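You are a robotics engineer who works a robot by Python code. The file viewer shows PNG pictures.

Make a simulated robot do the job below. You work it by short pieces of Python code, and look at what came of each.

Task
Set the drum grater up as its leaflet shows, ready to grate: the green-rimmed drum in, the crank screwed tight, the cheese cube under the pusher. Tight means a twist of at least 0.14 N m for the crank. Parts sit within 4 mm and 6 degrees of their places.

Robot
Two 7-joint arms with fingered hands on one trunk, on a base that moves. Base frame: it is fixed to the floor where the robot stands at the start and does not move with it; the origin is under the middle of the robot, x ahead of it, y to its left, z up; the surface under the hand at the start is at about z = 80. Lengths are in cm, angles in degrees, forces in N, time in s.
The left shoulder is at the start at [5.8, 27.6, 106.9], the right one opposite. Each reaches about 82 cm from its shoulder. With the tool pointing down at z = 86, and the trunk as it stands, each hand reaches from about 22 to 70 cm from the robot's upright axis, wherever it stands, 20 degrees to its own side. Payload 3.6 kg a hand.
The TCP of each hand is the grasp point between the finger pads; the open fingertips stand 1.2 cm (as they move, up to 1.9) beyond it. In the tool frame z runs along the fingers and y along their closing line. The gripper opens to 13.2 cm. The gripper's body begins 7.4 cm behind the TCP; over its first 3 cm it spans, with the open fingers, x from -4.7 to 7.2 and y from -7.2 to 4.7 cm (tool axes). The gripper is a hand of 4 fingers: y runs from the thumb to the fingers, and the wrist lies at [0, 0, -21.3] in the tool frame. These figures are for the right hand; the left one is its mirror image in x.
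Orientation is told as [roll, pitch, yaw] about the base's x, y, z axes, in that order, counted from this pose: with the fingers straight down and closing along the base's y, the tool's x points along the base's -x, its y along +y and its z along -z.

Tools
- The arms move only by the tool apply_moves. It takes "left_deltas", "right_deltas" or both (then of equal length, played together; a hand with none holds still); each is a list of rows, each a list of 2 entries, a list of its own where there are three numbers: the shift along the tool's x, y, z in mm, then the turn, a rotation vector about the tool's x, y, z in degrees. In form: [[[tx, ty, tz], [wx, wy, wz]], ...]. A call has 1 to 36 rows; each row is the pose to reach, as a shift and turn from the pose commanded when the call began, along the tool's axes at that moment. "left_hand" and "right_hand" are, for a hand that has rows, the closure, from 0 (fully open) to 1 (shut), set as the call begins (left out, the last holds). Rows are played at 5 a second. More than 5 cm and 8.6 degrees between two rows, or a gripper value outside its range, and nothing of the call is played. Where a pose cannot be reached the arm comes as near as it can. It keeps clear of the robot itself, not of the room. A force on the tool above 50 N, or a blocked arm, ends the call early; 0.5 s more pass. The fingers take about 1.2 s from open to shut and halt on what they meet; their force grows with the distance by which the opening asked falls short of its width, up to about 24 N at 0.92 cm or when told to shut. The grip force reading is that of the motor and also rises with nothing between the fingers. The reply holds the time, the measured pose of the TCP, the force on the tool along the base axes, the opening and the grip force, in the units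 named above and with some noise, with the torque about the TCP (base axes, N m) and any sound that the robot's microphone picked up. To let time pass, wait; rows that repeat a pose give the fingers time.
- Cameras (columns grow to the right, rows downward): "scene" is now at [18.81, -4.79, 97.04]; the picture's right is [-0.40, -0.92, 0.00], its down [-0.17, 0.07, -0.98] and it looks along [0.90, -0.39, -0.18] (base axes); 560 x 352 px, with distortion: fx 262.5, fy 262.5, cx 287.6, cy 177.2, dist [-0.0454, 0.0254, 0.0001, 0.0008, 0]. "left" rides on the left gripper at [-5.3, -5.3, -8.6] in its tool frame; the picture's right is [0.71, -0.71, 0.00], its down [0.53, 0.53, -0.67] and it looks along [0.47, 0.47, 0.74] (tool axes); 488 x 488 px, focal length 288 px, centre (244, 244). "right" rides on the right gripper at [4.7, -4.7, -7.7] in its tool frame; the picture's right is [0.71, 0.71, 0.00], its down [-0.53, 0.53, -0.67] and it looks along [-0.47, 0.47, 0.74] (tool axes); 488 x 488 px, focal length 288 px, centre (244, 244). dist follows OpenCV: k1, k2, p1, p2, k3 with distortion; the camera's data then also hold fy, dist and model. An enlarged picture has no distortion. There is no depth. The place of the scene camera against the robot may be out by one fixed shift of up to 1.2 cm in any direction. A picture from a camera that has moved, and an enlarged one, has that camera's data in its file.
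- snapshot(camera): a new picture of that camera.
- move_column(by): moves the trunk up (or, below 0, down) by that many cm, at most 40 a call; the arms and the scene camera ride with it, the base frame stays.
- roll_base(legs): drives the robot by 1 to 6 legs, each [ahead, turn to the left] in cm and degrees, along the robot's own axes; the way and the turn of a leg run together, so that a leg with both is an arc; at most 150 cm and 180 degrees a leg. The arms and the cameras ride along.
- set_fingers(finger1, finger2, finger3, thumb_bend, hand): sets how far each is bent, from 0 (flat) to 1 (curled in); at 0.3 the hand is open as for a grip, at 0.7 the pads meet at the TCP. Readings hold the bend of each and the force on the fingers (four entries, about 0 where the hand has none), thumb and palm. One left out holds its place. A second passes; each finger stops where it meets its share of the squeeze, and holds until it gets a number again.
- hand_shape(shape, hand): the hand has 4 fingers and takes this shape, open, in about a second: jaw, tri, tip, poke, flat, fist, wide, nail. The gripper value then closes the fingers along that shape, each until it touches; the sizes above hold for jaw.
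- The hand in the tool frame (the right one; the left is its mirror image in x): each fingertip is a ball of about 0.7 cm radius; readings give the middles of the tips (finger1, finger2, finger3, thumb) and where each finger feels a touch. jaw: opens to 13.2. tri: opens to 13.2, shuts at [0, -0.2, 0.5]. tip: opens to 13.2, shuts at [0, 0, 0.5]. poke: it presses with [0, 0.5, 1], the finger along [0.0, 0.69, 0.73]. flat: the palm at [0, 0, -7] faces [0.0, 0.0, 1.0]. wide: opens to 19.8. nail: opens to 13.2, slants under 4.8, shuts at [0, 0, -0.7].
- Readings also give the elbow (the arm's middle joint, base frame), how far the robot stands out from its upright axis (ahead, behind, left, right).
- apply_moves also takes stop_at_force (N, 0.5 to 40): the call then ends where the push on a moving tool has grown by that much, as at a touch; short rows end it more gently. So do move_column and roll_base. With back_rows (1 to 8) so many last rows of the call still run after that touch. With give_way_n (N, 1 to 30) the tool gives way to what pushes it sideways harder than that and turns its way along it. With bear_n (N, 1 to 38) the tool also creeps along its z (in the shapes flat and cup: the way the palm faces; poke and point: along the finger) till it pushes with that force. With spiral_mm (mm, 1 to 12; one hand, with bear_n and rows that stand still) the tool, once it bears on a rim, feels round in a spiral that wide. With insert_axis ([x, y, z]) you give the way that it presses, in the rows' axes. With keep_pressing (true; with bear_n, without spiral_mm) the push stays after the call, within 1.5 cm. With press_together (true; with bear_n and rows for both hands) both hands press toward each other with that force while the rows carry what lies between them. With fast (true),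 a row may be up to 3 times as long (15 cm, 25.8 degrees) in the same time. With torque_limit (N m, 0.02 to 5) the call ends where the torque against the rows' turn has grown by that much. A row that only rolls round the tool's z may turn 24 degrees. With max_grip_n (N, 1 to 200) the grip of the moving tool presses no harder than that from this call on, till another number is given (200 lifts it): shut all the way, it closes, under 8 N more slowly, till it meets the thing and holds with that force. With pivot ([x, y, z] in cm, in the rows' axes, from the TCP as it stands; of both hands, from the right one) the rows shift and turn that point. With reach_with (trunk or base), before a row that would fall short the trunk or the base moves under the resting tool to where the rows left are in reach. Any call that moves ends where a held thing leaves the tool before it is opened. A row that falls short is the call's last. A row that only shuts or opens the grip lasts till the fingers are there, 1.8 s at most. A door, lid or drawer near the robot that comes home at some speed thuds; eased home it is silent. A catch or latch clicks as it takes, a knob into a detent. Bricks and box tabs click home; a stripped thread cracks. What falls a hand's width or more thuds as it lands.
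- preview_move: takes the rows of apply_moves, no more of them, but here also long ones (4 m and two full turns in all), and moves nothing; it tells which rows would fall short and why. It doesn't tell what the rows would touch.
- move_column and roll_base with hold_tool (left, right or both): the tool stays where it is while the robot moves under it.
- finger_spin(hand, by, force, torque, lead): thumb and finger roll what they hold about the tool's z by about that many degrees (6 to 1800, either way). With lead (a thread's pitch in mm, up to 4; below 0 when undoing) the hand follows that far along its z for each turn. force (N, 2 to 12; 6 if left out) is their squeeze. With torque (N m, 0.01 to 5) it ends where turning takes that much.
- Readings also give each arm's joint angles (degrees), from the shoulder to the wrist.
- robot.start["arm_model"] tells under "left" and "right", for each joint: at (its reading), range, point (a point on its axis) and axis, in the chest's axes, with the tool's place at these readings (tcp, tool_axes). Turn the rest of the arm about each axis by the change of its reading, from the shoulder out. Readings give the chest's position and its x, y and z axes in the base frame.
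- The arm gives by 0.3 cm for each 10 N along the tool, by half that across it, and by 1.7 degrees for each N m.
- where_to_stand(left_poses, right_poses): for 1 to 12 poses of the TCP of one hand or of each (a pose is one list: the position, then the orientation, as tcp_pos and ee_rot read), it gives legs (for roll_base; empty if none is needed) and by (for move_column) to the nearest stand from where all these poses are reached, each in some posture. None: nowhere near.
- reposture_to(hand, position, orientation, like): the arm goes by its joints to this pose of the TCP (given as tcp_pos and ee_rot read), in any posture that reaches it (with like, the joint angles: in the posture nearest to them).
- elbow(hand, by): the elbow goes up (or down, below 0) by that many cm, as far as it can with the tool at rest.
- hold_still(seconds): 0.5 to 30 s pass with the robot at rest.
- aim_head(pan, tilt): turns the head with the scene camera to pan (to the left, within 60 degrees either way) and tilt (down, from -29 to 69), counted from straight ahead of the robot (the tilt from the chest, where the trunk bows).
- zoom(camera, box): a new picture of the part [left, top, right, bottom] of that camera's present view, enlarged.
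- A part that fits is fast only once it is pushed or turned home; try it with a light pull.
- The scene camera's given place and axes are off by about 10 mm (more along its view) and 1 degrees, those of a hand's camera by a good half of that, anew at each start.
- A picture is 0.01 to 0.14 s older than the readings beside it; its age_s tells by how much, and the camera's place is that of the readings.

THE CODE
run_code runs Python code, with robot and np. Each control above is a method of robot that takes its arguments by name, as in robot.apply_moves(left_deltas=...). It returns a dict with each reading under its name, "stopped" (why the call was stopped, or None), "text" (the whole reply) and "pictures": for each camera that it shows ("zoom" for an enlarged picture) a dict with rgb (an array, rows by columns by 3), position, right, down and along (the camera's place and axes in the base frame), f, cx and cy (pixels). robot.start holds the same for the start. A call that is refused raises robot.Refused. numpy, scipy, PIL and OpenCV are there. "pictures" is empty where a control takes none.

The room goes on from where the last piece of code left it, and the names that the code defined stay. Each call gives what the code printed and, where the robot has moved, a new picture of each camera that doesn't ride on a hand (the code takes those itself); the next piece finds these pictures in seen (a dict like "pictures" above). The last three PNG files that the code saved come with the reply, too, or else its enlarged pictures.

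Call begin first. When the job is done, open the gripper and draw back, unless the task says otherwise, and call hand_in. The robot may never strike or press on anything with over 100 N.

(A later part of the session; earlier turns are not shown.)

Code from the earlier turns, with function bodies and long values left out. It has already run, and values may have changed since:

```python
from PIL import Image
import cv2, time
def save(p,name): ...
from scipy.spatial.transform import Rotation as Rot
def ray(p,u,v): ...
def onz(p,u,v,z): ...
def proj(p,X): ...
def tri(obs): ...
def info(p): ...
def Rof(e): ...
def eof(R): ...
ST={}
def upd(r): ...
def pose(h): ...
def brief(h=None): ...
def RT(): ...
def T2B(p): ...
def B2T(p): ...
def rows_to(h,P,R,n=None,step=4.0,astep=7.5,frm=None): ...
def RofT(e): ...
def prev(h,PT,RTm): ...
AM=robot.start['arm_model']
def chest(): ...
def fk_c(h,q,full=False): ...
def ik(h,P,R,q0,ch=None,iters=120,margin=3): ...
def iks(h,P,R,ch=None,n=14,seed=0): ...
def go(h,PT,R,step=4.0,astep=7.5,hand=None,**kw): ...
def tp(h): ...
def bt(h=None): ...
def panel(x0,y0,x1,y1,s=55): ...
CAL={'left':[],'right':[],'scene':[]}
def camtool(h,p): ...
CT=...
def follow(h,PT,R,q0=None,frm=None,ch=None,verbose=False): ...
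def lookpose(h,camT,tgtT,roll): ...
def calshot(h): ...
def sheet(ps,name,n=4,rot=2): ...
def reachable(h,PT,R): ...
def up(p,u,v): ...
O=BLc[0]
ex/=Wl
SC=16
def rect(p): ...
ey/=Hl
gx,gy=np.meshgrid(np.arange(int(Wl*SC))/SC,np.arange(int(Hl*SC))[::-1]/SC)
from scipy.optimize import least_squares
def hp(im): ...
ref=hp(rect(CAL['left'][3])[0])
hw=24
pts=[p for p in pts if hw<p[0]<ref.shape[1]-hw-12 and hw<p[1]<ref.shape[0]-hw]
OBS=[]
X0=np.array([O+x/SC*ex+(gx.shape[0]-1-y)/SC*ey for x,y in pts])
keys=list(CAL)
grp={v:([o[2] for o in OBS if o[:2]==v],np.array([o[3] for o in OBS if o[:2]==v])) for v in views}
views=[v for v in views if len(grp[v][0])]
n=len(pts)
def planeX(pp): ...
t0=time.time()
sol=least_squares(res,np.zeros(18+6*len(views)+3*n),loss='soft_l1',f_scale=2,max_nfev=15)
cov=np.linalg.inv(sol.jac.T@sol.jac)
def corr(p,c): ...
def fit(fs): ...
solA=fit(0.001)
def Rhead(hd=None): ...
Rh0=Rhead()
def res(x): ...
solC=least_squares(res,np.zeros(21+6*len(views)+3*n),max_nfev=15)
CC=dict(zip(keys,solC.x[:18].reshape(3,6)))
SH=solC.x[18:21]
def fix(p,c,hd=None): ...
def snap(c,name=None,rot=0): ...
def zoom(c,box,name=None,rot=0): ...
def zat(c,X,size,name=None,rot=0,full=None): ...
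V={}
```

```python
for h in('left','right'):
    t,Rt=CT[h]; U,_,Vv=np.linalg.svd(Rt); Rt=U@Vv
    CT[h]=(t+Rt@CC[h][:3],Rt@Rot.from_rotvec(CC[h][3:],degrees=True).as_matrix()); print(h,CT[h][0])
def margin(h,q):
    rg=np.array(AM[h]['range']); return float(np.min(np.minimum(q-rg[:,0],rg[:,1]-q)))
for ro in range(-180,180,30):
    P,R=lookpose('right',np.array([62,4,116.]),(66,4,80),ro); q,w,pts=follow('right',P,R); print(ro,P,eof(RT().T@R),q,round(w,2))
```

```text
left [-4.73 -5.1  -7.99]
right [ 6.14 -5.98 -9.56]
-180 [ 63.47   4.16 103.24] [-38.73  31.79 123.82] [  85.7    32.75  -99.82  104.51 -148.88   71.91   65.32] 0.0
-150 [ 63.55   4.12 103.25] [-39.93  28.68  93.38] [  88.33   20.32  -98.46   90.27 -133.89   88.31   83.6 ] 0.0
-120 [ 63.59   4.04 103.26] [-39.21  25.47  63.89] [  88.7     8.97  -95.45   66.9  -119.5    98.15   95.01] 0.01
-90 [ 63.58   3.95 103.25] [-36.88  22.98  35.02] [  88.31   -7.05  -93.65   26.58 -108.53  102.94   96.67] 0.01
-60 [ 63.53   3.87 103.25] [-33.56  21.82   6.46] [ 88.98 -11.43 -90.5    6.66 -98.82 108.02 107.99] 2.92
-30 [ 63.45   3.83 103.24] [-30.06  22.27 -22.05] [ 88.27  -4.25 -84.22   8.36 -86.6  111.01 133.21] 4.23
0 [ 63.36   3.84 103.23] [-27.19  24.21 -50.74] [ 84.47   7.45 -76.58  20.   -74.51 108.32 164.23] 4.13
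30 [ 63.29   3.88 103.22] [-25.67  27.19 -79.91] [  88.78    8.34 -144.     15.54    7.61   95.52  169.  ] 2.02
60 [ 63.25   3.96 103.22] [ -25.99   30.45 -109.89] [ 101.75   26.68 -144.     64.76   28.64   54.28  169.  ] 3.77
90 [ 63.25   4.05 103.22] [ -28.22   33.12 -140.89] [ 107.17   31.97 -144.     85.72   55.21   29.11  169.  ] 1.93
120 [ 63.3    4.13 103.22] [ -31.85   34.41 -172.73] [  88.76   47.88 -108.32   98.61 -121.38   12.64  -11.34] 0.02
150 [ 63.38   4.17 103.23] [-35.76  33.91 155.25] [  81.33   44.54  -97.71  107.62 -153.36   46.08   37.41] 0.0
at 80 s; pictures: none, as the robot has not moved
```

```python
P,R=lookpose('right',np.array([56,2,116.]),(60,2,80),-150)
if reachable('right',P,R):
    go('right',P,R); upd(robot.hold_still(seconds=0.5)); bt('right')
    V['r1']=snap('right','a.png')
    V['r1bowl']=zat('right',[53,3,82],12,'b.png'); V['r1cheese']=zat('right',[50,-8,82],8); V['r1push']=zat('right',[63,0,83],8); V['r1crank']=zat('right',[69,-6,82],10); V['r1green']=zat('right',[55,15,85],12)
    sheet([V[k] for k in('r1cheese','r1push','r1crank','r1green')],'c.png',n=2,rot=0)
```

```text
right T [ 57.56   1.95 103.24] [-39.7  28.7  93.1] F [0.4  0.76 0.4 ] Tq [0.01 0.   0.02] w 19.52 ff [0.1, 0.1, 0.0, 0.0, 0.0, 0.0] 
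   q [88.8, 24.4, -99.8, 106.3, -133.6, 95.8, 93.3] elb [ 45.09 -16.81 130.87]
t 83.6 stopped None base [10.11 12.49] -0.5 chest [  9.99  12.55 129.63]
at 84 s; pictures: scene, a.png, b.png, c.png
```

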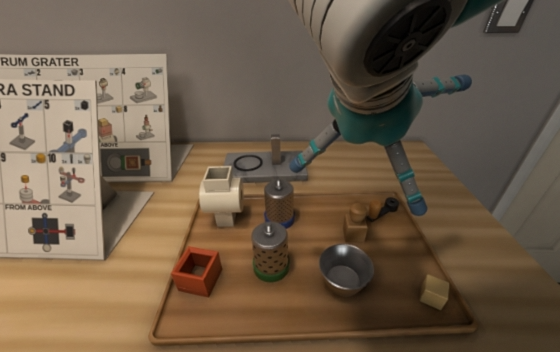

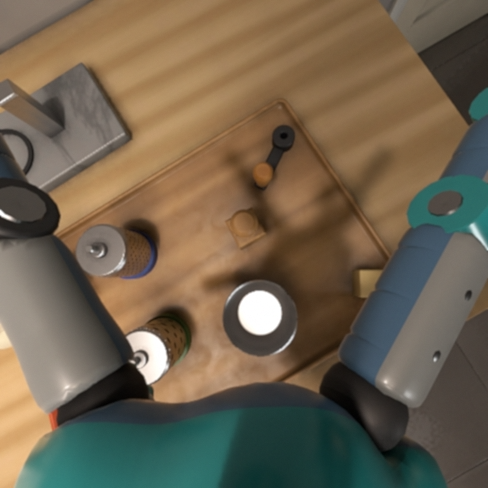

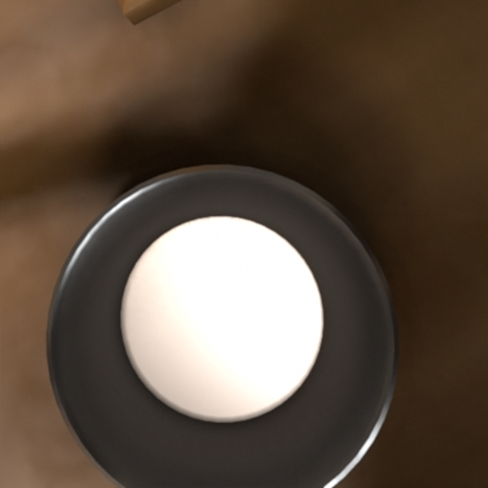

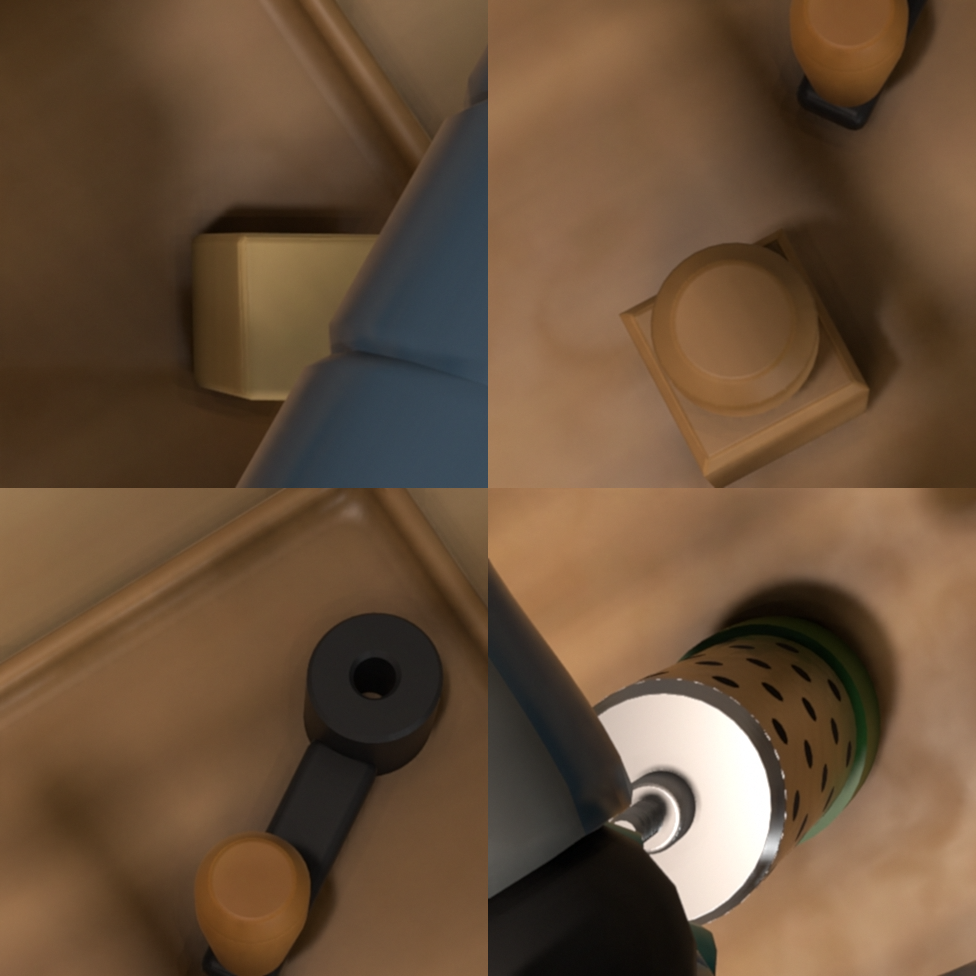

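```python
def view(h,cam,tgt,ro,items,tag):
    P,R=lookpose(h,np.array(cam,float),tgt,ro)
    if not reachable(h,P,R): return False
    go(h,P,R); upd(robot.hold_still(seconds=0.5)); bt(h)
    V[tag]=snap(h)
    for k,(X,s) in items.items(): V[tag+k]=zat(h,X,s)
    return True
view('right',[48,-4,116],(52,-3,80),-150,dict(cheese=([50,-8,82],8),bowl=([52,3,82],12)),'r2')
view('right',[60,14,118],(66,21,80),-155,dict(green=([55,15,85],13),hous=([68,22,86],14),red=([54,25,83],10),base=([82,17,83],20)),'r3')
sheet([V[k] for k in('r2cheese','r2bowl','r3')],'a.png',n=3,rot=0)
sheet([V[k] for k in('r3green','r3hous','r3red','r3base')],'c.png',n=2,rot=0)
```

```text
right T [ 49.39  -3.5  103.17] [-40.4  28.4 107.4] F [ 0.18  0.09 -0.3 ] Tq [-0.03 -0.   -0.02] w 19.52 ff [0.0, 0.1, 0.0, 0.0, 0.1, 0.1] 
   q [88.6, 36.2, -109.6, 134.5, -148.1, 97.1, 98.9] elb [ 43.92 -23.03 132.44]
t 85.2 stopped None base [10.11 12.49] -0.5 chest [ 10.14  12.64 129.9 ]
right T [ 62.03  16.48 105.49] [-48.1  30.  143.8] F [-0.18 -0.31  0.7 ] Tq [0.   0.   0.02] w 19.52 ff [0.0, 0.0, 0.1, 0.1, 0.0, 0.0] 
   q [95.4, 24.9, -107.3, 101.4, -158.9, 50.7, 70.6] elb [ 45.04 -16.11 134.11]
t 87.5 stopped None base [10.12 12.5 ] -0.5 chest [ 10.07  12.52 129.61]
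at 88 s; pictures: scene, a.png, c.png
```

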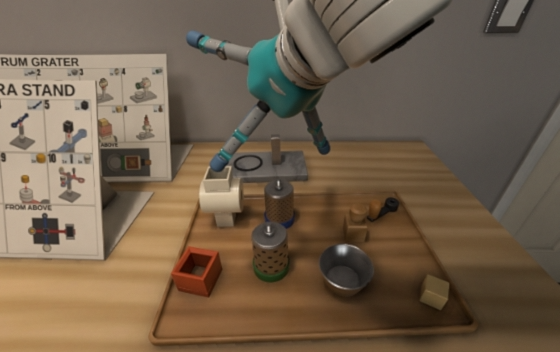

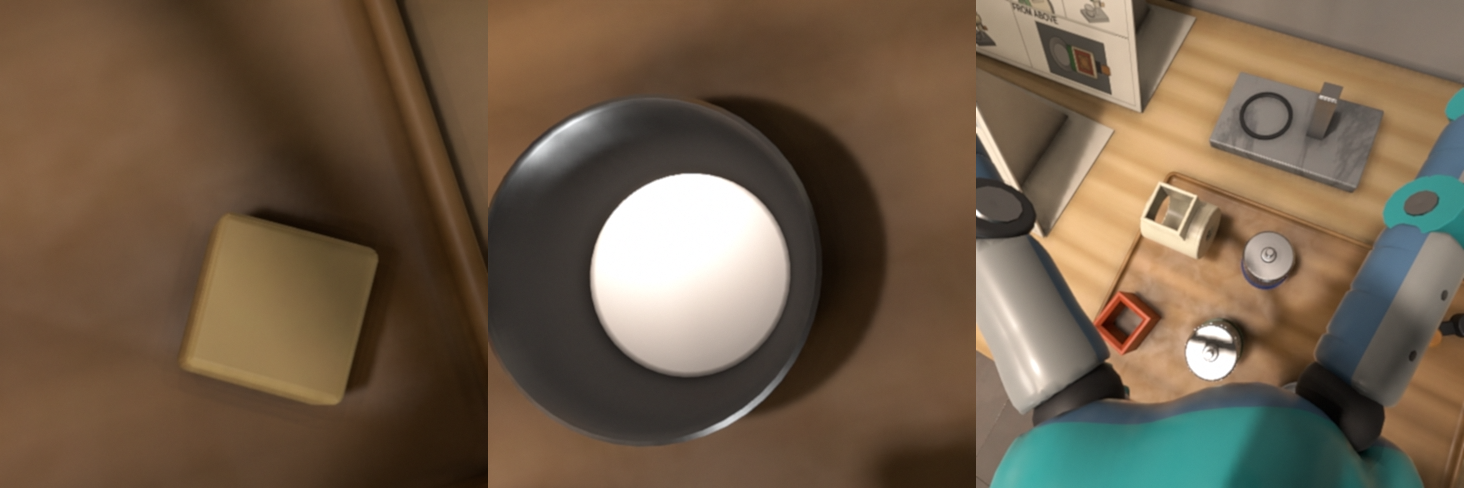

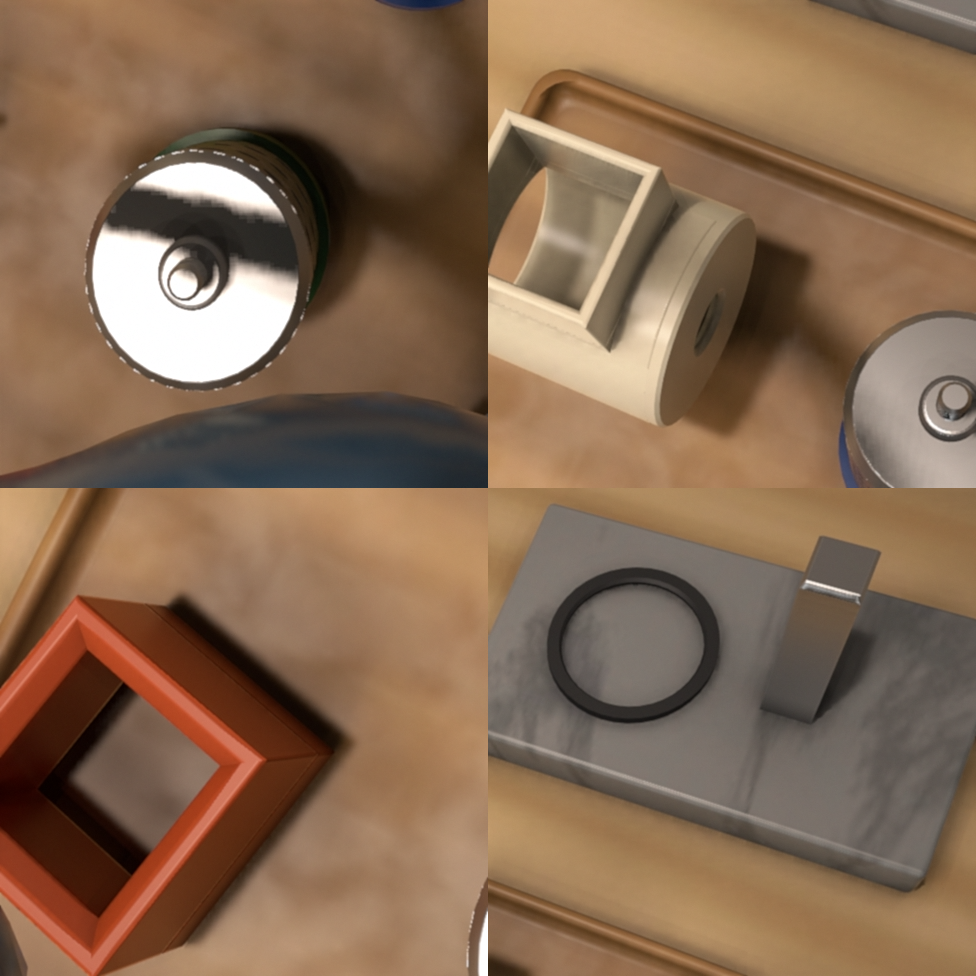

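```python
V['r3red2']=zat('right',[54,26.5,83],11); V['r3hous2']=zat('right',[68,23.5,87],14)
go('right',[48,-12,116],RofT([0,0,60])); upd(robot.hold_still(seconds=0.5))
for k,(X,s) in dict(bowl=([52.5,4,83],11),green=([55,15,85],13),red=([54,26,83],9),cheese=([49.5,-8,82.5],6),push=([63,1,84],9)).items(): V['s1'+k]=zat('scene',X,s)
sheet([V[k] for k in('s1bowl','s1green','s1red','s1cheese','s1push')],'a.png',n=2,rot=0)
sheet([V[k] for k in('r3red2','r3hous2')],'b.png',n=2,rot=0)
```

```text
at 92 s; pictures: scene, a.png, b.png
```

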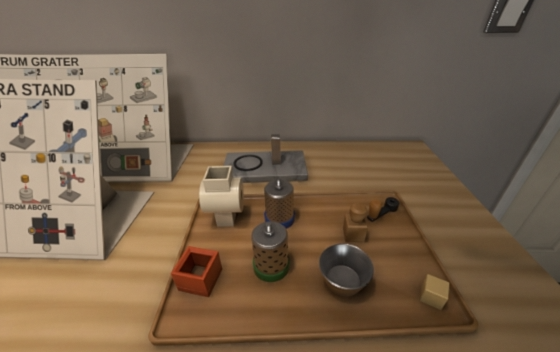

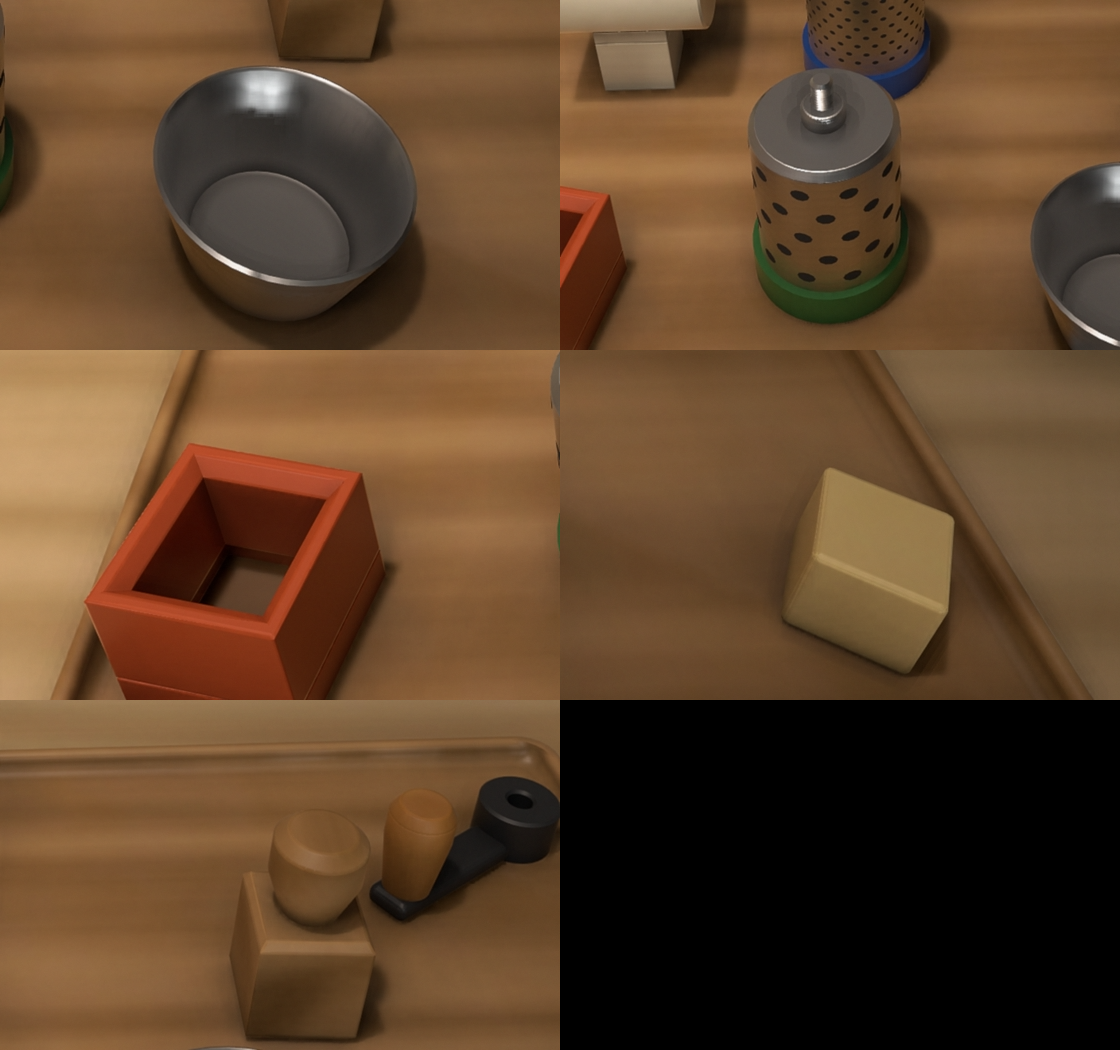

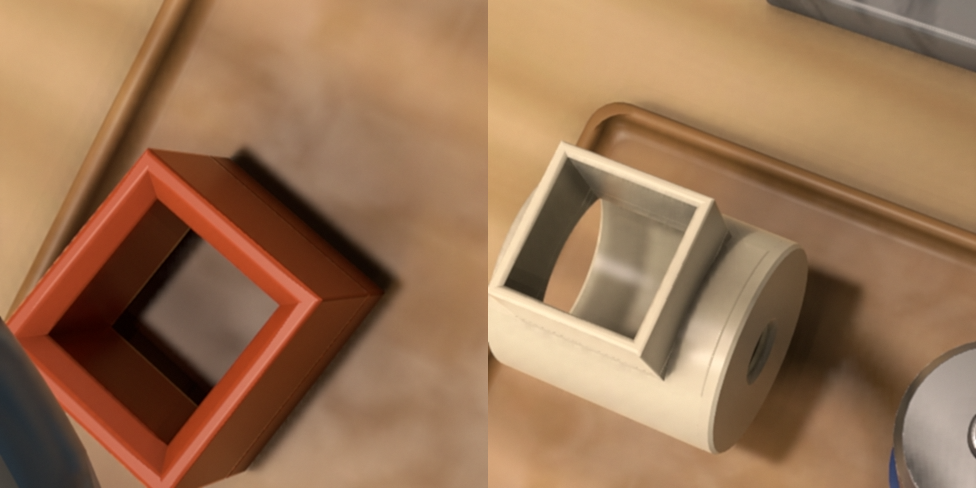

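```python
def T3(name,*o):
    X,e=tri([(V[k],u,v) for k,u,v in o]); print(name,X,e); return X
def circ(name,obs,x0,fixz=None):
    "horizontal circle: obs=[(key,[(u,v),..])]; x0=(cx,cy,z,r)"
    def f(x):
        z=x[2] if fixz is None else fixz
        return [np.linalg.norm(onz(V[k],u,v,z)[:2]-x[:2])-x[3] for k,ps in obs for u,v in ps]
    s=least_squares(f,x0); print(name,s.x,'rms',round(float(np.sqrt(np.mean(s.fun**2))),3)); return s.x
print('housing chute top')
hc=[T3('bl',('s1hous',127,36),('r3hous2',563-488,142)),T3('br',('s1hous',243,34),('r3hous2',713-488,199)),T3('fr',('s1hous',227,101),('r3hous2',641-488,355)),T3('fl',('s1hous',102,104),('r3hous2',490-488,292))]
T3('chute foot fr',('s1hous',235,162),('r3hous2',664-488,379)); T3('hole',('s1hous',295,174),('r3hous2',762-488,352))
print('red top')
rc=[T3('bl',('s1red',190,443-350),('r3red2',149,149)),T3('br',('s1red',362,474-350),('r3red2',320,298)),T3('fr',('s1red',275,639-350),('r3red2',163,497)),T3('fl',('s1red',86,602-350),('r3red2',2,338))]
T3('red bottom br',('s1red',385,572-350),('r3red2',384,292))
T3('red inner bl',('s1red',203,478-350),('r3red2',159,199));T3('red inner br',('s1red',326,500-350),('r3red2',279,305))
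print('post top')
pc=[T3('bl',('s1base',293,50),('r3base',821-488,537-488)),T3('br',('s1base',339,49),('r3base',880-488,550-488)),T3('fr',('s1base',341,68),('r3base',860-488,594-488)),T3('fl',('s1base',293,69),('r3base',802-488,580-488))]
T3('post foot fl',('s1base',297,214),('r3base',761-488,709-488));T3('post foot fr',('s1base',344,212),('r3base',813-488,722-488))
T3('plate bl',('s1base',51,151),('r3base',551-488,504-488));T3('plate fr',('s1base',491,268),('r3base',922-488,872-488))
T3('green stud',('s1green',821-560,80),('r3green',184,283)); T3('crank hole',('s1crank',360,157),('r1crank',374,678-488),('s1push',520,801-700)); T3('knob top',('s1crank',262,160),('r1crank',251,880-488))
T3('pusher top',('s1push',322,833-700),('r1push',733-488,318),('s1crank',160,189))
T3('pusher fr',('s1push',374,952-700),('r1push',866-488,392));T3('pusher fl',('s1push',260,952-700),('r1push',706-488,473));T3('pusher bl',('s1push',244,873-700),('r1push',620-488,316))
T3('ch bl',('s1cheese',827-560,468-350),('r2cheese',224,213));T3('ch br',('s1cheese',954-560,516-350),('r2cheese',378,252));T3('ch fr',('s1cheese',946-560,612-350),('r2cheese',340,404));T3('ch fl',('s1cheese',816-560,557-350),('r2cheese',186,365))
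circ('bowl rim',[('s1bowl',[(154,155),(270,66),(417,190),(290,285),(200,86),(370,110),(200,250),(380,255)]),('r1bowl',[(47,340),(222,165),(398,340),(100,214),(345,214)]),('r2bowl',[(648-488,97),(821-488,270),(648-488,444)])],[52,4,85,3.8])
circ('bowl floor',[('s1bowl',[(191,215),(258,171),(349,250),(320,192)]),('r1bowl',[(121,318),(222,216),(323,318),(222,421)]),('r2bowl',[(591-488,275),(691-488,173),(790-488,275),(690-488,377)])],[52,4,82,2.5])
circ('ring outer',[('s1base',[(87,205),(170,161),(246,200)]),('r3base',[(547-488,643-488),(636-488,567-488),(720-488,642-488)])],[84,22,82,3.3])
```

```text
housing chute top
bl [67.42 26.97 92.1 ] [0.08, 0.08]
br [67.55 22.79 92.05] [0.12, 0.12]
fr [63.35 22.68 92.02] [0.12, 0.12]
fl [63.26 26.87 92.02] [0.08, 0.08]
chute foot fr [63.36 22.74 89.35] [0.1, 0.1]
hole [65.44 21.16 87.11] [0.16, 0.16]
red top
bl [55.23 28.54 85.05] [0.11, 0.11]
br [54.1  23.63 85.01] [0.14, 0.14]
fr [49.19 24.76 84.98] [0.15, 0.15]
fl [50.37 29.67 84.87] [0.06, 0.06]
red bottom br [54.11 23.6  80.72] [0.11, 0.11]
red inner bl [54.34 27.99 84.66] [0.1, 0.1]
red inner br [53.53 24.5  84.67] [0.11, 0.11]
post top
bl [86.22 16.34 89.24] [0.09, 0.09]
br [86.54 14.29 89.11] [0.1, 0.1]
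fr [84.67 14.25 89.09] [0.16, 0.16]
fl [84.41 16.31 89.2 ] [0.11, 0.11]
post foot fl [84.19 16.31 81.81] [0.03, 0.03]
post foot fr [84.47 14.11 81.71] [0.02, 0.02]
plate bl [90.6  28.94 81.71] [0.07, 0.07]
plate fr [79.85  7.65 81.57] [0.12, 0.12]
green stud [54.49 15.61 90.33] [0.1, 0.1]
crank hole [68.31 -8.85 82.51] [0.08, 0.17, 0.09]
knob top [65.2  -3.96 85.12] [0.06, 0.06]
pusher top [60.82  0.79 87.79] [0.1, 0.09, 0.01]
pusher fr [58.96 -0.74 84.77] [0.11, 0.11]
pusher fl [59.18  2.52 84.61] [0.08, 0.08]
pusher bl [62.43  2.4  84.76] [0.12, 0.12]
ch bl [50.48 -7.7  83.53] [0.11, 0.11]
ch br [ 49.01 -10.2   83.59] [0.11, 0.11]
ch fr [46.52 -8.71 83.58] [0.08, 0.08]
ch fl [47.95 -6.21 83.66] [0.11, 0.11]
bowl rim [51.65  4.35 84.58  3.93] rms 0.09
bowl floor [51.63  4.36 81.13  2.54] rms 0.075
ring outer [85.06 22.52 82.07  3.74] rms 0.078
at 92 s; pictures: none, as the robot has not moved
```

```python
go('right',[55,5,108],RofT([0,0,90]))
upd(robot.hand_shape(shape='jaw',hand='right'))
Z6=[[[0,0,0],[0,0,0]]]
def grip(h,c,n=2,**kw):
    return upd(robot.apply_moves(**{h+'_deltas':Z6*n,h+'_hand':c},**kw))
TIP=[]
ims=[]
for c in (0,.2,.35,.5,.65,.8,.9):
    grip('right',c); print(c,ST['right_grip_width'],ST['right_bend'],ST['right_fingertips']); TIP.append((c,ST['right_grip_width'],ST['right_fingertips']))
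    if c in(.35,.65,.8): ims.append(zat('scene',[55,5,112],18))
for b in (0,.15,1.0):
    grip('right',.6)
    try:
        upd(robot.set_fingers(finger1=b,finger3=b,hand='right')); print(b,ST['right_bend'],ST['right_fingertips']); ims.append(zat('scene',[55,5,112],18))
    except Exception as e: print(e)
grip('right',0)
sheet(ims,'a.png',n=3,rot=0)
```

```text
0 13.16 [0.3, 0.3, 0.3, 0.27] [[7.35, 0.02, 0.55], [0.02, 7.38, 0.5], [-7.27, 0.01, 0.54], [-0.02, -7.4, 0.48]]
0.2 10.42 [0.38, 0.38, 0.38, 0.39] [[5.83, 0.0, 0.58], [0.0, 5.86, 0.61], [-5.94, 0.02, 0.54], [-0.07, -6.06, 0.56]]
0.35 8.44 [0.44, 0.44, 0.44, 0.45] [[4.87, -0.03, 0.5], [0.05, 4.91, 0.48], [-4.85, -0.01, 0.56], [0.05, -4.94, 0.54]]
0.5 6.56 [0.51, 0.51, 0.51, 0.5] [[3.95, -0.03, 0.54], [0.03, 3.88, 0.49], [-3.93, -0.04, 0.43], [0.02, -3.94, 0.51]]
0.65 4.5 [0.57, 0.57, 0.57, 0.56] [[2.87, -0.01, 0.46], [0.0, 2.87, 0.53], [-2.9, 0.06, 0.52], [-0.03, -2.92, 0.53]]
0.8 2.61 [0.62, 0.62, 0.62, 0.63] [[2.02, 0.0, 0.53], [0.02, 2.07, 0.48], [-2.0, 0.0, 0.5], [-0.08, -2.02, 0.53]]
0.9 1.3 [0.66, 0.66, 0.66, 0.66] [[1.28, 0.03, 0.47], [0.09, 1.29, 0.46], [-1.41, 0.03, 0.55], [-0.02, -1.36, 0.49]]
0 [0.24, 0.54, 0.24, 0.54] [[7.91, 0.0, -0.08], [0.04, 3.38, 0.54], [-7.97, 0.04, -0.16], [0.06, -3.28, 0.55]]
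0.15 [0.27, 0.62, 0.27, 0.57] [[7.73, 0.0, 0.11], [0.0, 2.11, 0.18], [-7.65, 0.02, 0.12], [-0.01, -2.45, 0.31]]
1.0 [0.75, 0.55, 0.76, 0.54] [[0.57, -0.03, -0.68], [-0.05, 3.01, 0.46], [-0.39, 0.0, -0.57], [-0.02, -3.17, 0.56]]
at 112 s; pictures: scene, a.png
```

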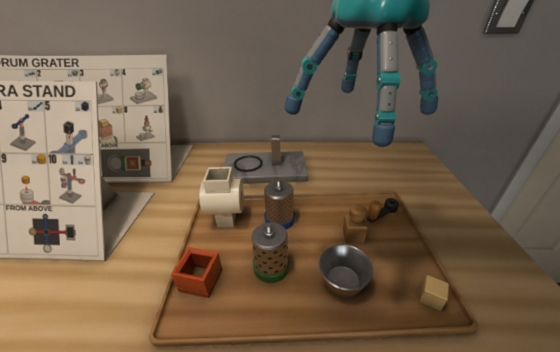

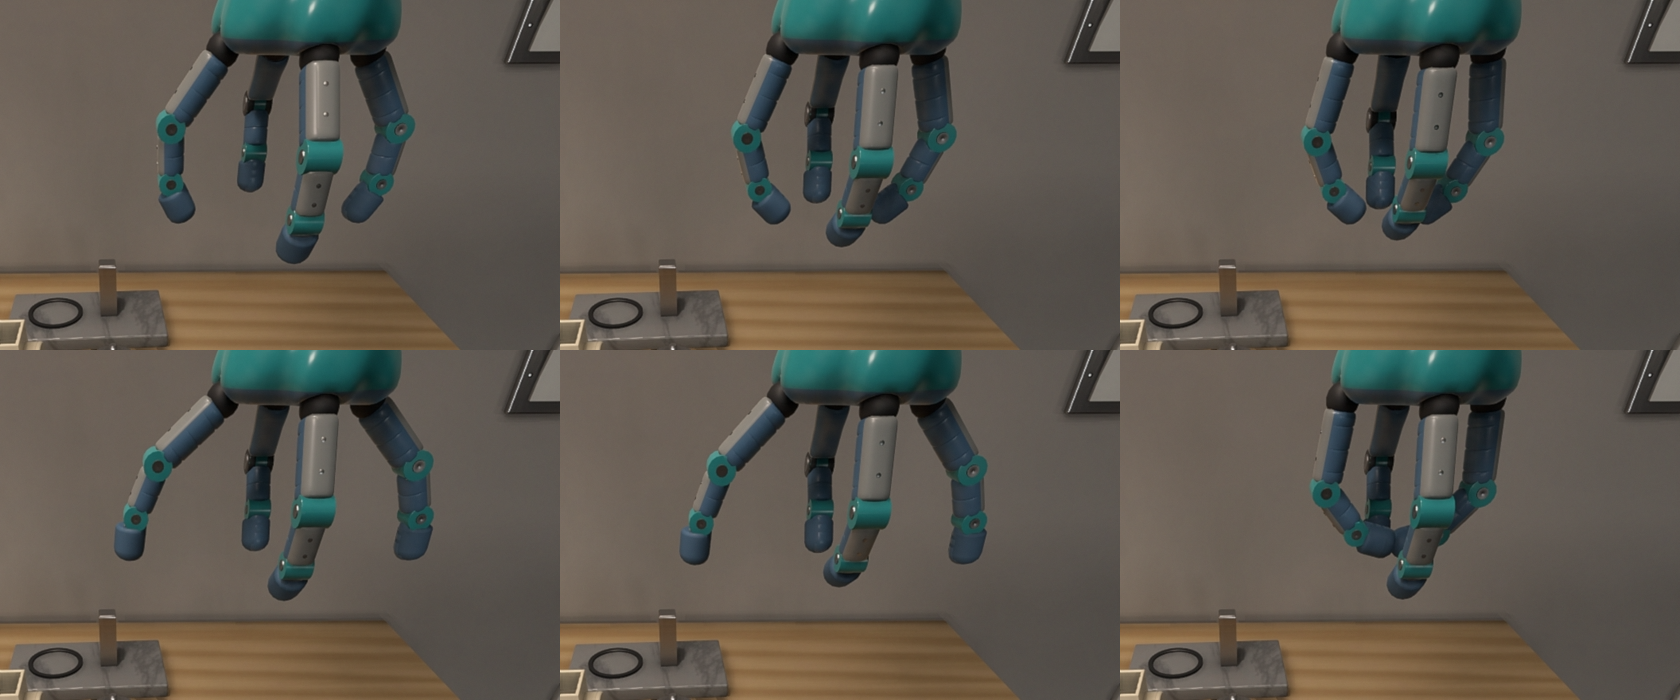

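```python
def chT(u,v,hd,z,pitch=0):
    return T2B([u,v,z]), RT()@Rot.from_euler('z',hd,degrees=True).as_matrix()@Rot.from_euler('y',pitch,degrees=True).as_matrix()
def best(h,PT,R,ch,q0=None):
    q0=[80,50,-50,90,-80,100,100] if q0 is None else q0
    q,e,pts=ik(h,T2B(PT),R,q0,ch,iters=150); return q,e,B2T(pts[3])
tg=dict(bowl=[51.65,4.35,84.3],ring=[84.6,22.5,85.5],ringup=[84.6,22.5,97],hous=[65.4,24.8,92],post=[85.4,15.3,98],postup=[85.4,15.3,104],top=[85.4,15.3,112],cheese=[48.5,-8.2,83.5],red=[52.2,26.6,84],push=[60.8,.8,87])
for st in [(7,25,60,116),(7,20,60,122),(11,20,75,122),(11,15,75,122)]:
    print(st)
    for k,P in tg.items():
        q,e,el=best('right',P,RofT([0,0,90]),chT(*st)); print('  ',k,q.round(),np.round(e,1),el)
```

```text
(7, 25, 60, 116)
   bowl [ -63.   40.   39.  141. -117.   89.   56.] [0.6 1.7] [ 34.51 -18.4  107.18]
   ring [ 31.  88. -51.  67. -81.  71.  45.] [0. 0.] [ 63.11   5.28 115.72]
   ringup [ 39.  97. -48.  70. -78.  84.  45.] [0. 0.] [ 62.44   4.06 120.93]
   hous [ 28. 112. -50. 121. -81.  61.  82.] [0. 0.] [ 59.18  -0.1  126.67]
   post [ 33. 106. -52.  70. -68.  78.  35.] [0. 0.] [ 60.62   1.12 124.12]
   postup [ 38. 108. -49.  67. -70.  88.  35.] [0. 0.] [ 60.19   1.04 125.47]
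   top [ 50. 105. -42.  60. -80. 104.  34.] [0. 0.] [ 60.69   2.27 125.71]
   cheese [ -63.    9.   59.  134. -121.   99.   16.] [0. 0.] [ 20.27 -13.78 101.64]
   red [  24.   94.  -54.  140. -111.   67.  118.] [0. 0.] [ 62.15   2.42 117.71]
   push [ 12. 135. -90. 128. -58.  14.  31.] [0. 0.] [ 52.4   -1.33 135.9 ]
(7, 20, 60, 122)
   bowl [ -63.   73.   12.  138. -128.   61.   88.] [0. 0.] [ 48.65 -19.86 121.14]
   ring [ 36.  75. -53.  56. -88.  70.  45.] [0. 0.] [ 63.49   5.25 116.56]
   ringup [ 42.  86. -50.  66. -85.  81.  49.] [0. 0.] [ 63.74   2.89 122.55]
   hous [ 31.  95. -52. 114. -93.  67.  90.] [0. 0.] [ 62.45  -1.6  124.78]
   post [ 33.  95. -50.  68. -76.  76.  42.] [0. 0.] [ 62.49  -1.3  125.44]
   postup [ 38.  99. -48.  68. -76.  84.  42.] [0. 0.] [ 62.07  -1.66 127.71]
   top [ 47. 100. -44.  65. -79.  97.  41.] [0. 0.] [ 61.9   -1.17 129.47]
   cheese [ -62.   13.   40.  134. -131.   89.   27.] [0. 0.] [ 21.88 -19.26 107.37]
   red [  30.   79.  -63.  128. -118.   70.  120.] [0. 0.] [ 63.03   2.28 116.64]
   push [ -10.  123.  -64.  126. -103.   13.   85.] [0. 0.] [ 57.41  -4.77 136.49]
(11, 20, 75, 122)
   bowl [ -63.   -2.   40.  141. -137.   93.   34.] [1.1 2.5] [ 28.18 -11.25 105.75]
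   ring [ 14. 104. -68.  83. -60.  42.  48.] [0. 0.] [ 69.24   9.14 127.37]
   ringup [ 27. 119. -73.  91. -55.  52.  46.] [0. 0.] [ 66.48   7.18 134.87]
   hous [ 17. 122. -65. 132. -93.  37. 101.] [0. 0.] [ 65.76   7.51 136.5 ]
   post [ 35. 125. -90.  90. -47.  49.  32.] [0. 0.] [ 64.75   4.83 136.66]
   postup [ 41. 130. -87.  90. -50.  59.  33.] [0. 0.] [ 62.76   3.03 138.51]
   top [ 47. 135. -80.  87. -52.  74.  35.] [0. 0.] [ 60.9    1.24 139.62]
   cheese [ -63.  -20.   63.  131. -132.   93.    0.] [0.3 1. ] [ 20.35  -6.14 105.61]
   red [ -28.   42.   -0.  141. -140.  103.  100.] [0.1 0.2] [ 55.47  -1.76 101.  ]
   push [ -62.   14.   51.  132. -124.   94.   36.] [0. 0.] [ 36.15 -14.36 107.78]
(11, 15, 75, 122)
   bowl [ -63.   18.   27.  141. -135.   88.   57.] [2.  4.4] [ 37.55 -19.52 107.97]
   ring [ 16.  98. -60.  80. -69.  49.  56.] [0. 0.] [ 69.78   5.37 124.83]
   ringup [ 25. 113. -62.  87. -62.  58.  54.] [0. 0.] [ 67.82   3.67 132.51]
   hous [ 20. 114. -58. 128. -93.  47. 104.] [0. 0.] [ 67.66   3.64 132.9 ]
   post [ 30. 121. -78.  89. -52.  52.  41.] [0. 0.] [ 65.9    1.46 135.61]
   postup [ 36. 126. -77.  90. -52.  61.  41.] [0. 0.] [ 64.21  -0.06 137.67]
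   top [ 43. 131. -71.  86. -54.  75.  41.] [0. 0.] [ 62.63  -1.65 138.97]
   cheese [ -63.  -20.   55.  138. -137.   94.    9.] [0.3 0.9] [ 20.33 -10.86 105.32]
   red [  20.   86.  -61.  138. -126.   66.  139.] [0. 0.] [ 69.99   8.1  118.68]
   push [ -62.   23.   43.  136. -124.   92.   51.] [0. 0.] [ 40.69 -20.01 109.11]
at 112 s; pictures: none, as the robot has not moved
```

```python
go('right',[48,-14,112],RofT([0,0,30]))
for ro in range(-180,180,30):
    P,R=lookpose('left',np.array([68,26,114.]),(80,20,82),ro); q,w,pts=follow('left',P,R); print(ro,P,eof(RT().T@R),q,round(w,2))
```

```text
-180 [ 71.99  24.34 104.32] [-56.61 -39.96  40.75] [  34.05   26.3   -33.19   93.56 -161.     43.5   -20.89] 0.02
-150 [ 72.02  24.15 104.37] [-46.24 -48.76   5.71] [  50.2    43.27  -55.36   83.55 -105.99   23.35  -67.35] 0.01
-120 [ 71.95  23.96 104.38] [-28.72 -51.11 -35.5 ] [  54.97   36.1   -47.12   63.03  -72.43   50.2  -127.38] 0.01
-90 [ 71.8   23.84 104.35] [-13.52 -45.58 -74.67] [  71.21   22.02  -48.55   24.31  -69.     78.86 -165.5 ] 0.01
-60 [ 71.62  23.8  104.28] [  -6.94  -35.23 -106.71] [  71.85   23.38  -47.86   35.74  -85.14   86.51 -169.  ] 3.69
-30 [ 71.45  23.86 104.21] [  -7.82  -23.77 -134.04] [  71.69   26.13  -50.8    49.29  -98.94   93.13 -169.  ] 8.87
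0 [ 71.34  24.   104.14] [ -13.94  -13.85 -159.81] [  82.47   31.95  -76.2    65.55  -99.92   86.86 -169.  ] 13.56
30 [ 71.31  24.19 104.09] [-23.65  -7.45 174.23] [ 126.21   19.96 -144.     83.29  -89.43   39.27 -169.  ] 17.97
60 [ 71.38  24.37 104.09] [-35.12  -5.93 147.81] [ 118.05   10.67 -144.     94.7  -118.06   42.36 -169.  ] 12.22
90 [ 71.52  24.5  104.12] [-46.09  -9.63 121.54] [  68.57   12.28  -62.     63.91 -161.     98.15   84.47] 0.02
120 [ 71.71  24.54 104.18] [-54.48 -17.74  95.77] [  71.2    26.3   -80.02   84.21 -161.     84.22   78.88] 0.01
150 [ 71.88  24.48 104.25] [-58.6  -28.59  69.64] [ 109.08   18.05 -142.98   93.68 -161.     51.59  122.24] 0.8
at 114 s; pictures: scene
```

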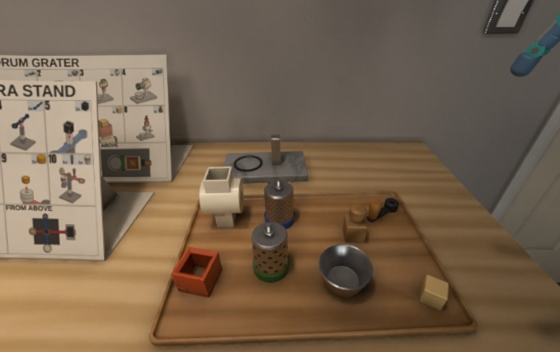

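```python
P,R=lookpose('left',np.array([68,26,115.]),(80,20,82),-150)
if reachable('left',[52,28,116],R): go('left',[52,28,116],R)
view('left',[68,26,115],(80,20,82),-150,dict(ring=([84.6,22.5,82],11),post=([85.4,15.3,86],10),hous=([65.4,24.8,90],11),base=([85,18,82],26)),'l1')
sheet([V[k] for k in('l1ring','l1post','l1hous','l1base')],'c.png',n=2,rot=0)
```

```text
left T [ 71.8   23.7  105.24] [-45.6 -48.3   5.2] F [-0.14  0.27  0.8 ] Tq [-0.01  0.    0.  ] w 19.55 ff [0.1, 0.0, 0.0, 0.0, 0.0, 0.0] 
   q [61.5, 48.5, -73.0, 85.4, -106.0, 13.7, -54.1] elb [ 38.92  57.29 122.79]
t 118.4 stopped None base [10.12 12.5 ] -0.5 chest [ 10.07  12.54 129.78]
at 118 s; pictures: scene, c.png
```

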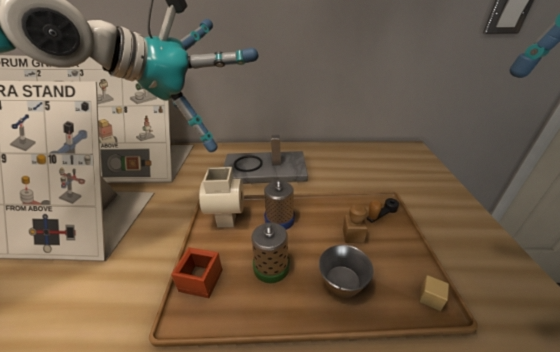

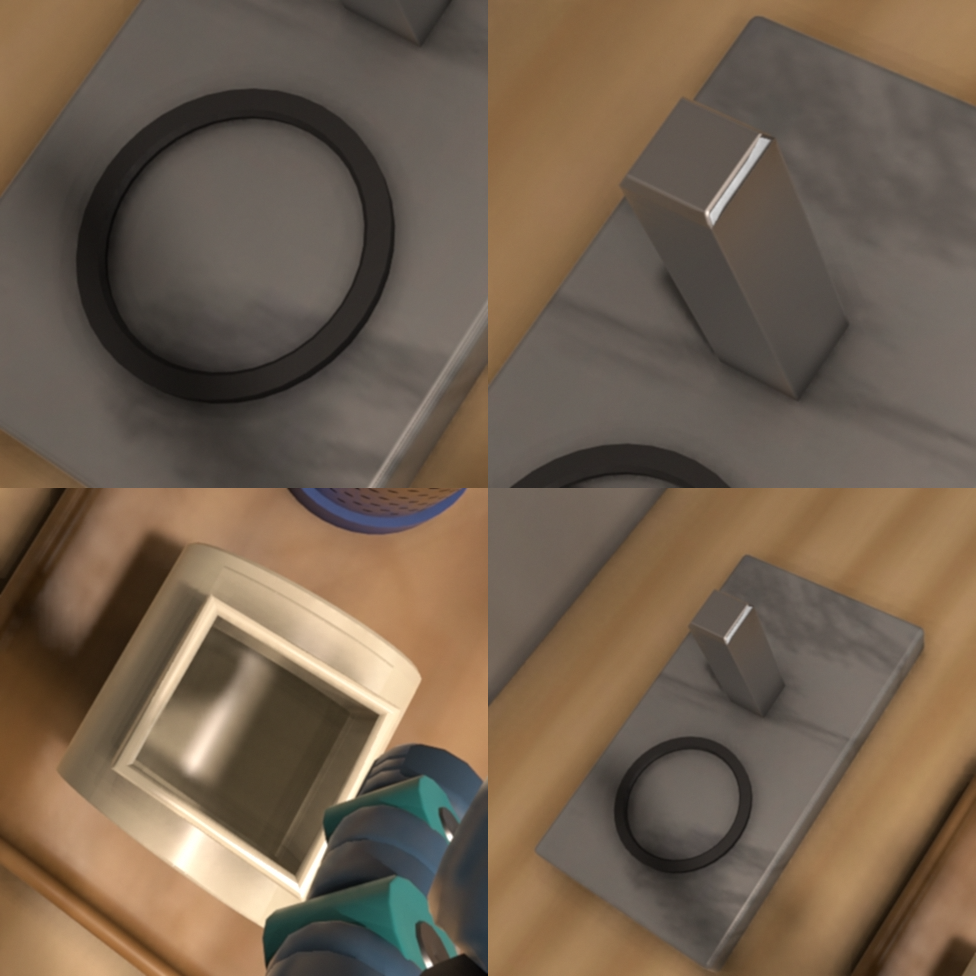

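```python
C3=dict(hbl=[('s1hous',127,36),('r3hous2',563-488,142),('l1hous',111,770-488)],hbr=[('s1hous',243,34),('r3hous2',713-488,199),('l1hous',212,594-488)],hfr=[('s1hous',227,101),('r3hous2',641-488,355),('l1hous',404,710-488)],hfl=[('s1hous',102,104),('r3hous2',490-488,292),('l1hous',304,903-488)],
 pfl=[('s1base',297,214),('r3base',761-488,709-488),('l1post',798-488,399)],pfr=[('s1base',344,212),('r3base',813-488,722-488),('l1post',849-488,323)],
 ptbr=[('s1base',339,49),('r3base',880-488,550-488),('l1post',683-488,97)],ptbl=[('s1base',293,50),('r3base',821-488,537-488),('l1post',626-488,177)],
 plbl=[('s1base',51,151),('r3base',551-488,504-488),('l1base',537-488,850-488)],plfr=[('s1base',491,268),('r3base',922-488,872-488),('l1base',923-488,630-488)])
for k,o in C3.items():
    T3(k,*o); print('     pairs',tri([(V[a],u,v) for a,u,v in o[1:]]),tri([(V[a],u,v) for a,u,v in o[::2]]))
circ('ring outer',[('s1base',[(87,205),(170,161),(246,200)]),('r3base',[(547-488,643-488),(636-488,567-488),(720-488,642-488)]),('l1ring',[(250,88),(76,262),(130,136),(355,130),(120,360)])],[84,22,82,3.3])
for k,ps in [('l1ring',[(250,88),(76,262),(130,136),(355,130),(120,360),(395,230),(220,403)]),('r3base',[(547-488,643-488),(636-488,567-488),(720-488,642-488),(630-488,722-488)])]:
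    circ(k,[(k,ps)],[84,22,82,3.3],fixz=82.0)
circ('inner',[('l1ring',[(250,119),(107,262),(365,232),(222,373)])],[84,22,82,3],fixz=82.0)
for u,v in [(537,850),(748,555),(923,630),(712,965)]: print(onz(V['l1base'],u-488,v-488,81.8))
```

```text
hbl [67.46 27.02 92.05] [0.11, 0.06, 0.06]
     pairs (array([67.46, 27.09, 92.04]), [0.01, 0.01]) (array([67.49, 27.  , 92.01]), [0.08, 0.08])
hbr [67.55 22.79 92.04] [0.12, 0.12, 0.0]
     pairs (array([67.53, 22.84, 92.24]), [0.04, 0.04]) (array([67.57, 22.74, 91.98]), [0.05, 0.05])
hfr [63.32 22.67 92.05] [0.12, 0.11, 0.02]
     pairs (array([63.33, 22.71, 92.25]), [0.01, 0.01]) (array([63.31, 22.62, 92.  ]), [0.06, 0.06])
hfl [63.23 26.89 92.03] [0.11, 0.06, 0.07]
     pairs (array([63.23, 26.93, 92.11]), [0.03, 0.03]) (array([63.21, 26.87, 92.01]), [0.09, 0.09])
pfl [84.12 16.32 81.86] [0.04, 0.04, 0.04]
     pairs (array([84.06, 16.35, 81.95]), [0.03, 0.03]) (array([84.1 , 16.31, 81.85]), [0.03, 0.03])
pfr [84.26 14.12 81.85] [0.04, 0.09, 0.09]
     pairs (array([84.18, 14.17, 81.99]), [0.09, 0.09]) (array([84.19, 14.13, 81.86]), [0.05, 0.05])
ptbr [86.35 14.29 89.2 ] [0.11, 0.11, 0.07]
     pairs (array([86.17, 14.4 , 89.43]), [0.05, 0.05]) (array([86.35, 14.24, 89.15]), [0.07, 0.07])
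ptbl [86.14 16.33 89.29] [0.09, 0.1, 0.02]
     pairs (array([85.97, 16.41, 89.51]), [0.0, 0.0]) (array([86.19, 16.28, 89.23]), [0.03, 0.03])
plbl [90.39 28.88 81.84] [0.07, 0.11, 0.07]
     pairs (array([90.15, 28.84, 82.17]), [0.06, 0.06]) (array([90.33, 28.85, 81.82]), [0.05, 0.05])
plfr [79.66  7.69 81.71] [0.13, 0.14, 0.09]
     pairs (array([79.5 ,  7.89, 82.07]), [0.06, 0.06]) (array([79.61,  7.63, 81.69]), [0.09, 0.09])
ring outer [85.   22.51 82.12  3.72] rms 0.064
l1ring [84.97 22.52 81.77  3.76] rms 0.047
r3base [85.06 22.6  80.13  3.79] rms 0.047
inner [84.88 22.57 83.66  3.05] rms 0.006
[90.33 28.9  81.8 ]
[91.12  8.22 81.8 ]
[79.53  7.79 81.8 ]
[78.61 28.28 81.8 ]
at 118 s; pictures: none, as the robot has not moved
```

```python
P,R=pose('left')
go('left',[54,28,118],R); go('left',[40,50,120],RofT([0,0,-20])); upd(robot.hand_shape(shape='jaw',hand='left'))
r=robot.snapshot(camera='right'); print(r.keys(), r['text'])
ps=np.array([robot.snapshot(camera='right')['pictures']['right']['position'] for i in range(6)]); print(ps, ps.std(0))
ps=np.array([upd(robot.hold_still(seconds=0.5))['right_tcp_pos']+ST['right_ee_rot']+ST['right_ft_force'] for i in range(6)]); print(ps, ps.std(0))
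go('right',[51.65,4.35,98],RofT([0,0,25]),hand=0.22); bt()
```

```text
dict_keys(['stopped', 'text', 'taken', 'pictures']) taken
[[ 31.79 -38.96 119.73]
 [ 31.79 -38.96 119.73]
 [ 31.79 -38.96 119.73]
 [ 31.79 -38.96 119.73]
 [ 31.79 -38.96 119.73]
 [ 31.79 -38.96 119.73]] [0. 0. 0.]
[[ 36.28 -34.11 112.14  -0.1    0.     3.1    0.1    0.2    0.  ]
 [ 36.28 -34.11 112.14  -0.1    0.     3.1   -0.4   -0.2   -0.6 ]
 [ 36.28 -34.11 112.14  -0.1    0.     3.1    0.7   -0.3    0.1 ]
 [ 36.28 -34.1  112.14  -0.1    0.     3.1    0.     0.9   -0.1 ]
 [ 36.28 -34.1  112.14  -0.1    0.     3.1   -0.8    0.1    0.2 ]
 [ 36.28 -34.1  112.14  -0.1    0.     3.1   -0.3    0.1    0.2 ]] [0.   0.   0.   0.   0.   0.   0.47 0.39 0.27]
left T [ 39.7   49.95 120.19] [  0.1  -0.3 -20.3] F [ 0.27 -0.31  0.6 ] Tq [ 0.04 -0.01  0.  ] w 13.15 ff [0.0, 0.0, 0.0, 0.0, 0.2, 0.1] 
   q [66.7, 104.2, -49.5, 133.1, -67.6, 90.3, -61.4] elb [ 18.53  70.07 139.96]
right T [51.77  4.24 98.04] [-0.2  0.2 24.9] F [ 0.09 -0.18  0.9 ] Tq [-0.02 -0.02 -0.01] w 10.06 ff [0.0, 0.0, 0.0, 0.1, 0.1, 0.0] 
   q [89.3, 32.1, -99.2, 96.6, -89.2, 64.0, 145.6] elb [ 44.81 -20.6  132.13]
t 128.2 stopped None base [10.11 12.49] -0.5 chest [ 10.01  12.63 129.5 ]
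at 128 s; pictures: scene
```

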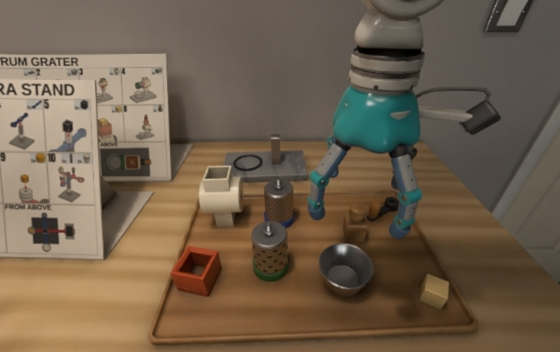

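```python
CMD={}
def cmd(h):
    return CMD[h] if CMD.get(h) is not None else pose(h)
def after(h,P,R,r,K=0.3,contact=False):
    pm,Rm=pose(h)
    if r['stopped'] or np.linalg.norm(pm-P)>(1.5 if contact else 0.6): CMD[h]=None; return
    if contact: K=0
    w=Rot.from_matrix(R.T@Rm).as_rotvec()
    CMD[h]=(P+K*(pm-P),R@Rot.from_rotvec(K*w).as_matrix())
def go(h,PT,R=None,step=4.0,astep=7.5,hand=None,contact=False,hold=0,**kw):
    frm=cmd(h); R=frm[1] if R is None else R
    rows=rows_to(h,T2B(PT),R,step=step,astep=astep,frm=frm); rows+=[rows[-1]]*hold
    a={h+'_deltas':rows}
    if hand is not None: a[h+'_hand']=hand
    r=upd(robot.apply_moves(**a,**kw))
    if r['stopped']: print('STOPPED',r['stopped'])
    extra(r)
    after(h,T2B(PT),R,r,contact=contact)
    if 'bear_n' in kw or 'give_way_n' in kw: CMD[h]=None
    return r
KNOWN=None
def extra(r):
    for l in r['text'].split('\n'):
        k=l.split(':')[0]
        if k not in robot.start and l.strip(): print('  >>',l)
def rel(h,d,**kw):
    p,R=cmd(h); return go(h,B2T(p)+np.array(d,float),**kw)
def grip(h,c,n=2,**kw):
    r=upd(robot.apply_moves(**{h+'_deltas':Z6*n,h+'_hand':c},**kw)); extra(r)
    if r['stopped']: print('STOPPED',r['stopped']); CMD[h]=None
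    return r
def still(s=0.8):
    r=upd(robot.hold_still(seconds=s)); extra(r); return r
def tips(h):
    p,R=pose(h); return np.array([B2T(p+R@np.array(t)) for t in ST[h+'_fingertips']])
def clo(w): return 1-w/13.15
go('right',[51.65,4.37,89],RofT([0,0,25]))
go('right',[51.65,4.37,84.1],step=1.5,stop_at_force=4); bt('right'); print(tips('right'))
a=zat('scene',[51.65,4.35,85],16,'a.png'); b=snap('right','b.png',rot=2)
```

```text
>> right joints allow a turn about the tool's z of: [30.0, -310.0]
  >> right joints allow a turn about the tool's z of: [30.0, -310.0]
right T [51.45  4.54 84.14] [ 0.2  0.1 24.9] F [-0.18  0.8  -0.1 ] Tq [-0.03 -0.   -0.01] w 10.13 ff [0.0, 0.0, 0.0, 0.0, 0.0, 0.0] 
   q [75.2, 21.2, -106.0, 79.7, -98.5, 54.0, 142.6] elb [ 43.8  -17.5  122.64]
t 131.7 stopped None base [10.11 12.49] -0.5 chest [ 10.06  12.6  129.92]
[[46.2   2.18 83.58]
 [49.    9.81 83.59]
 [56.7   7.02 83.61]
 [53.97 -0.7  83.54]]
at 132 s; pictures: scene, a.png, b.png
```

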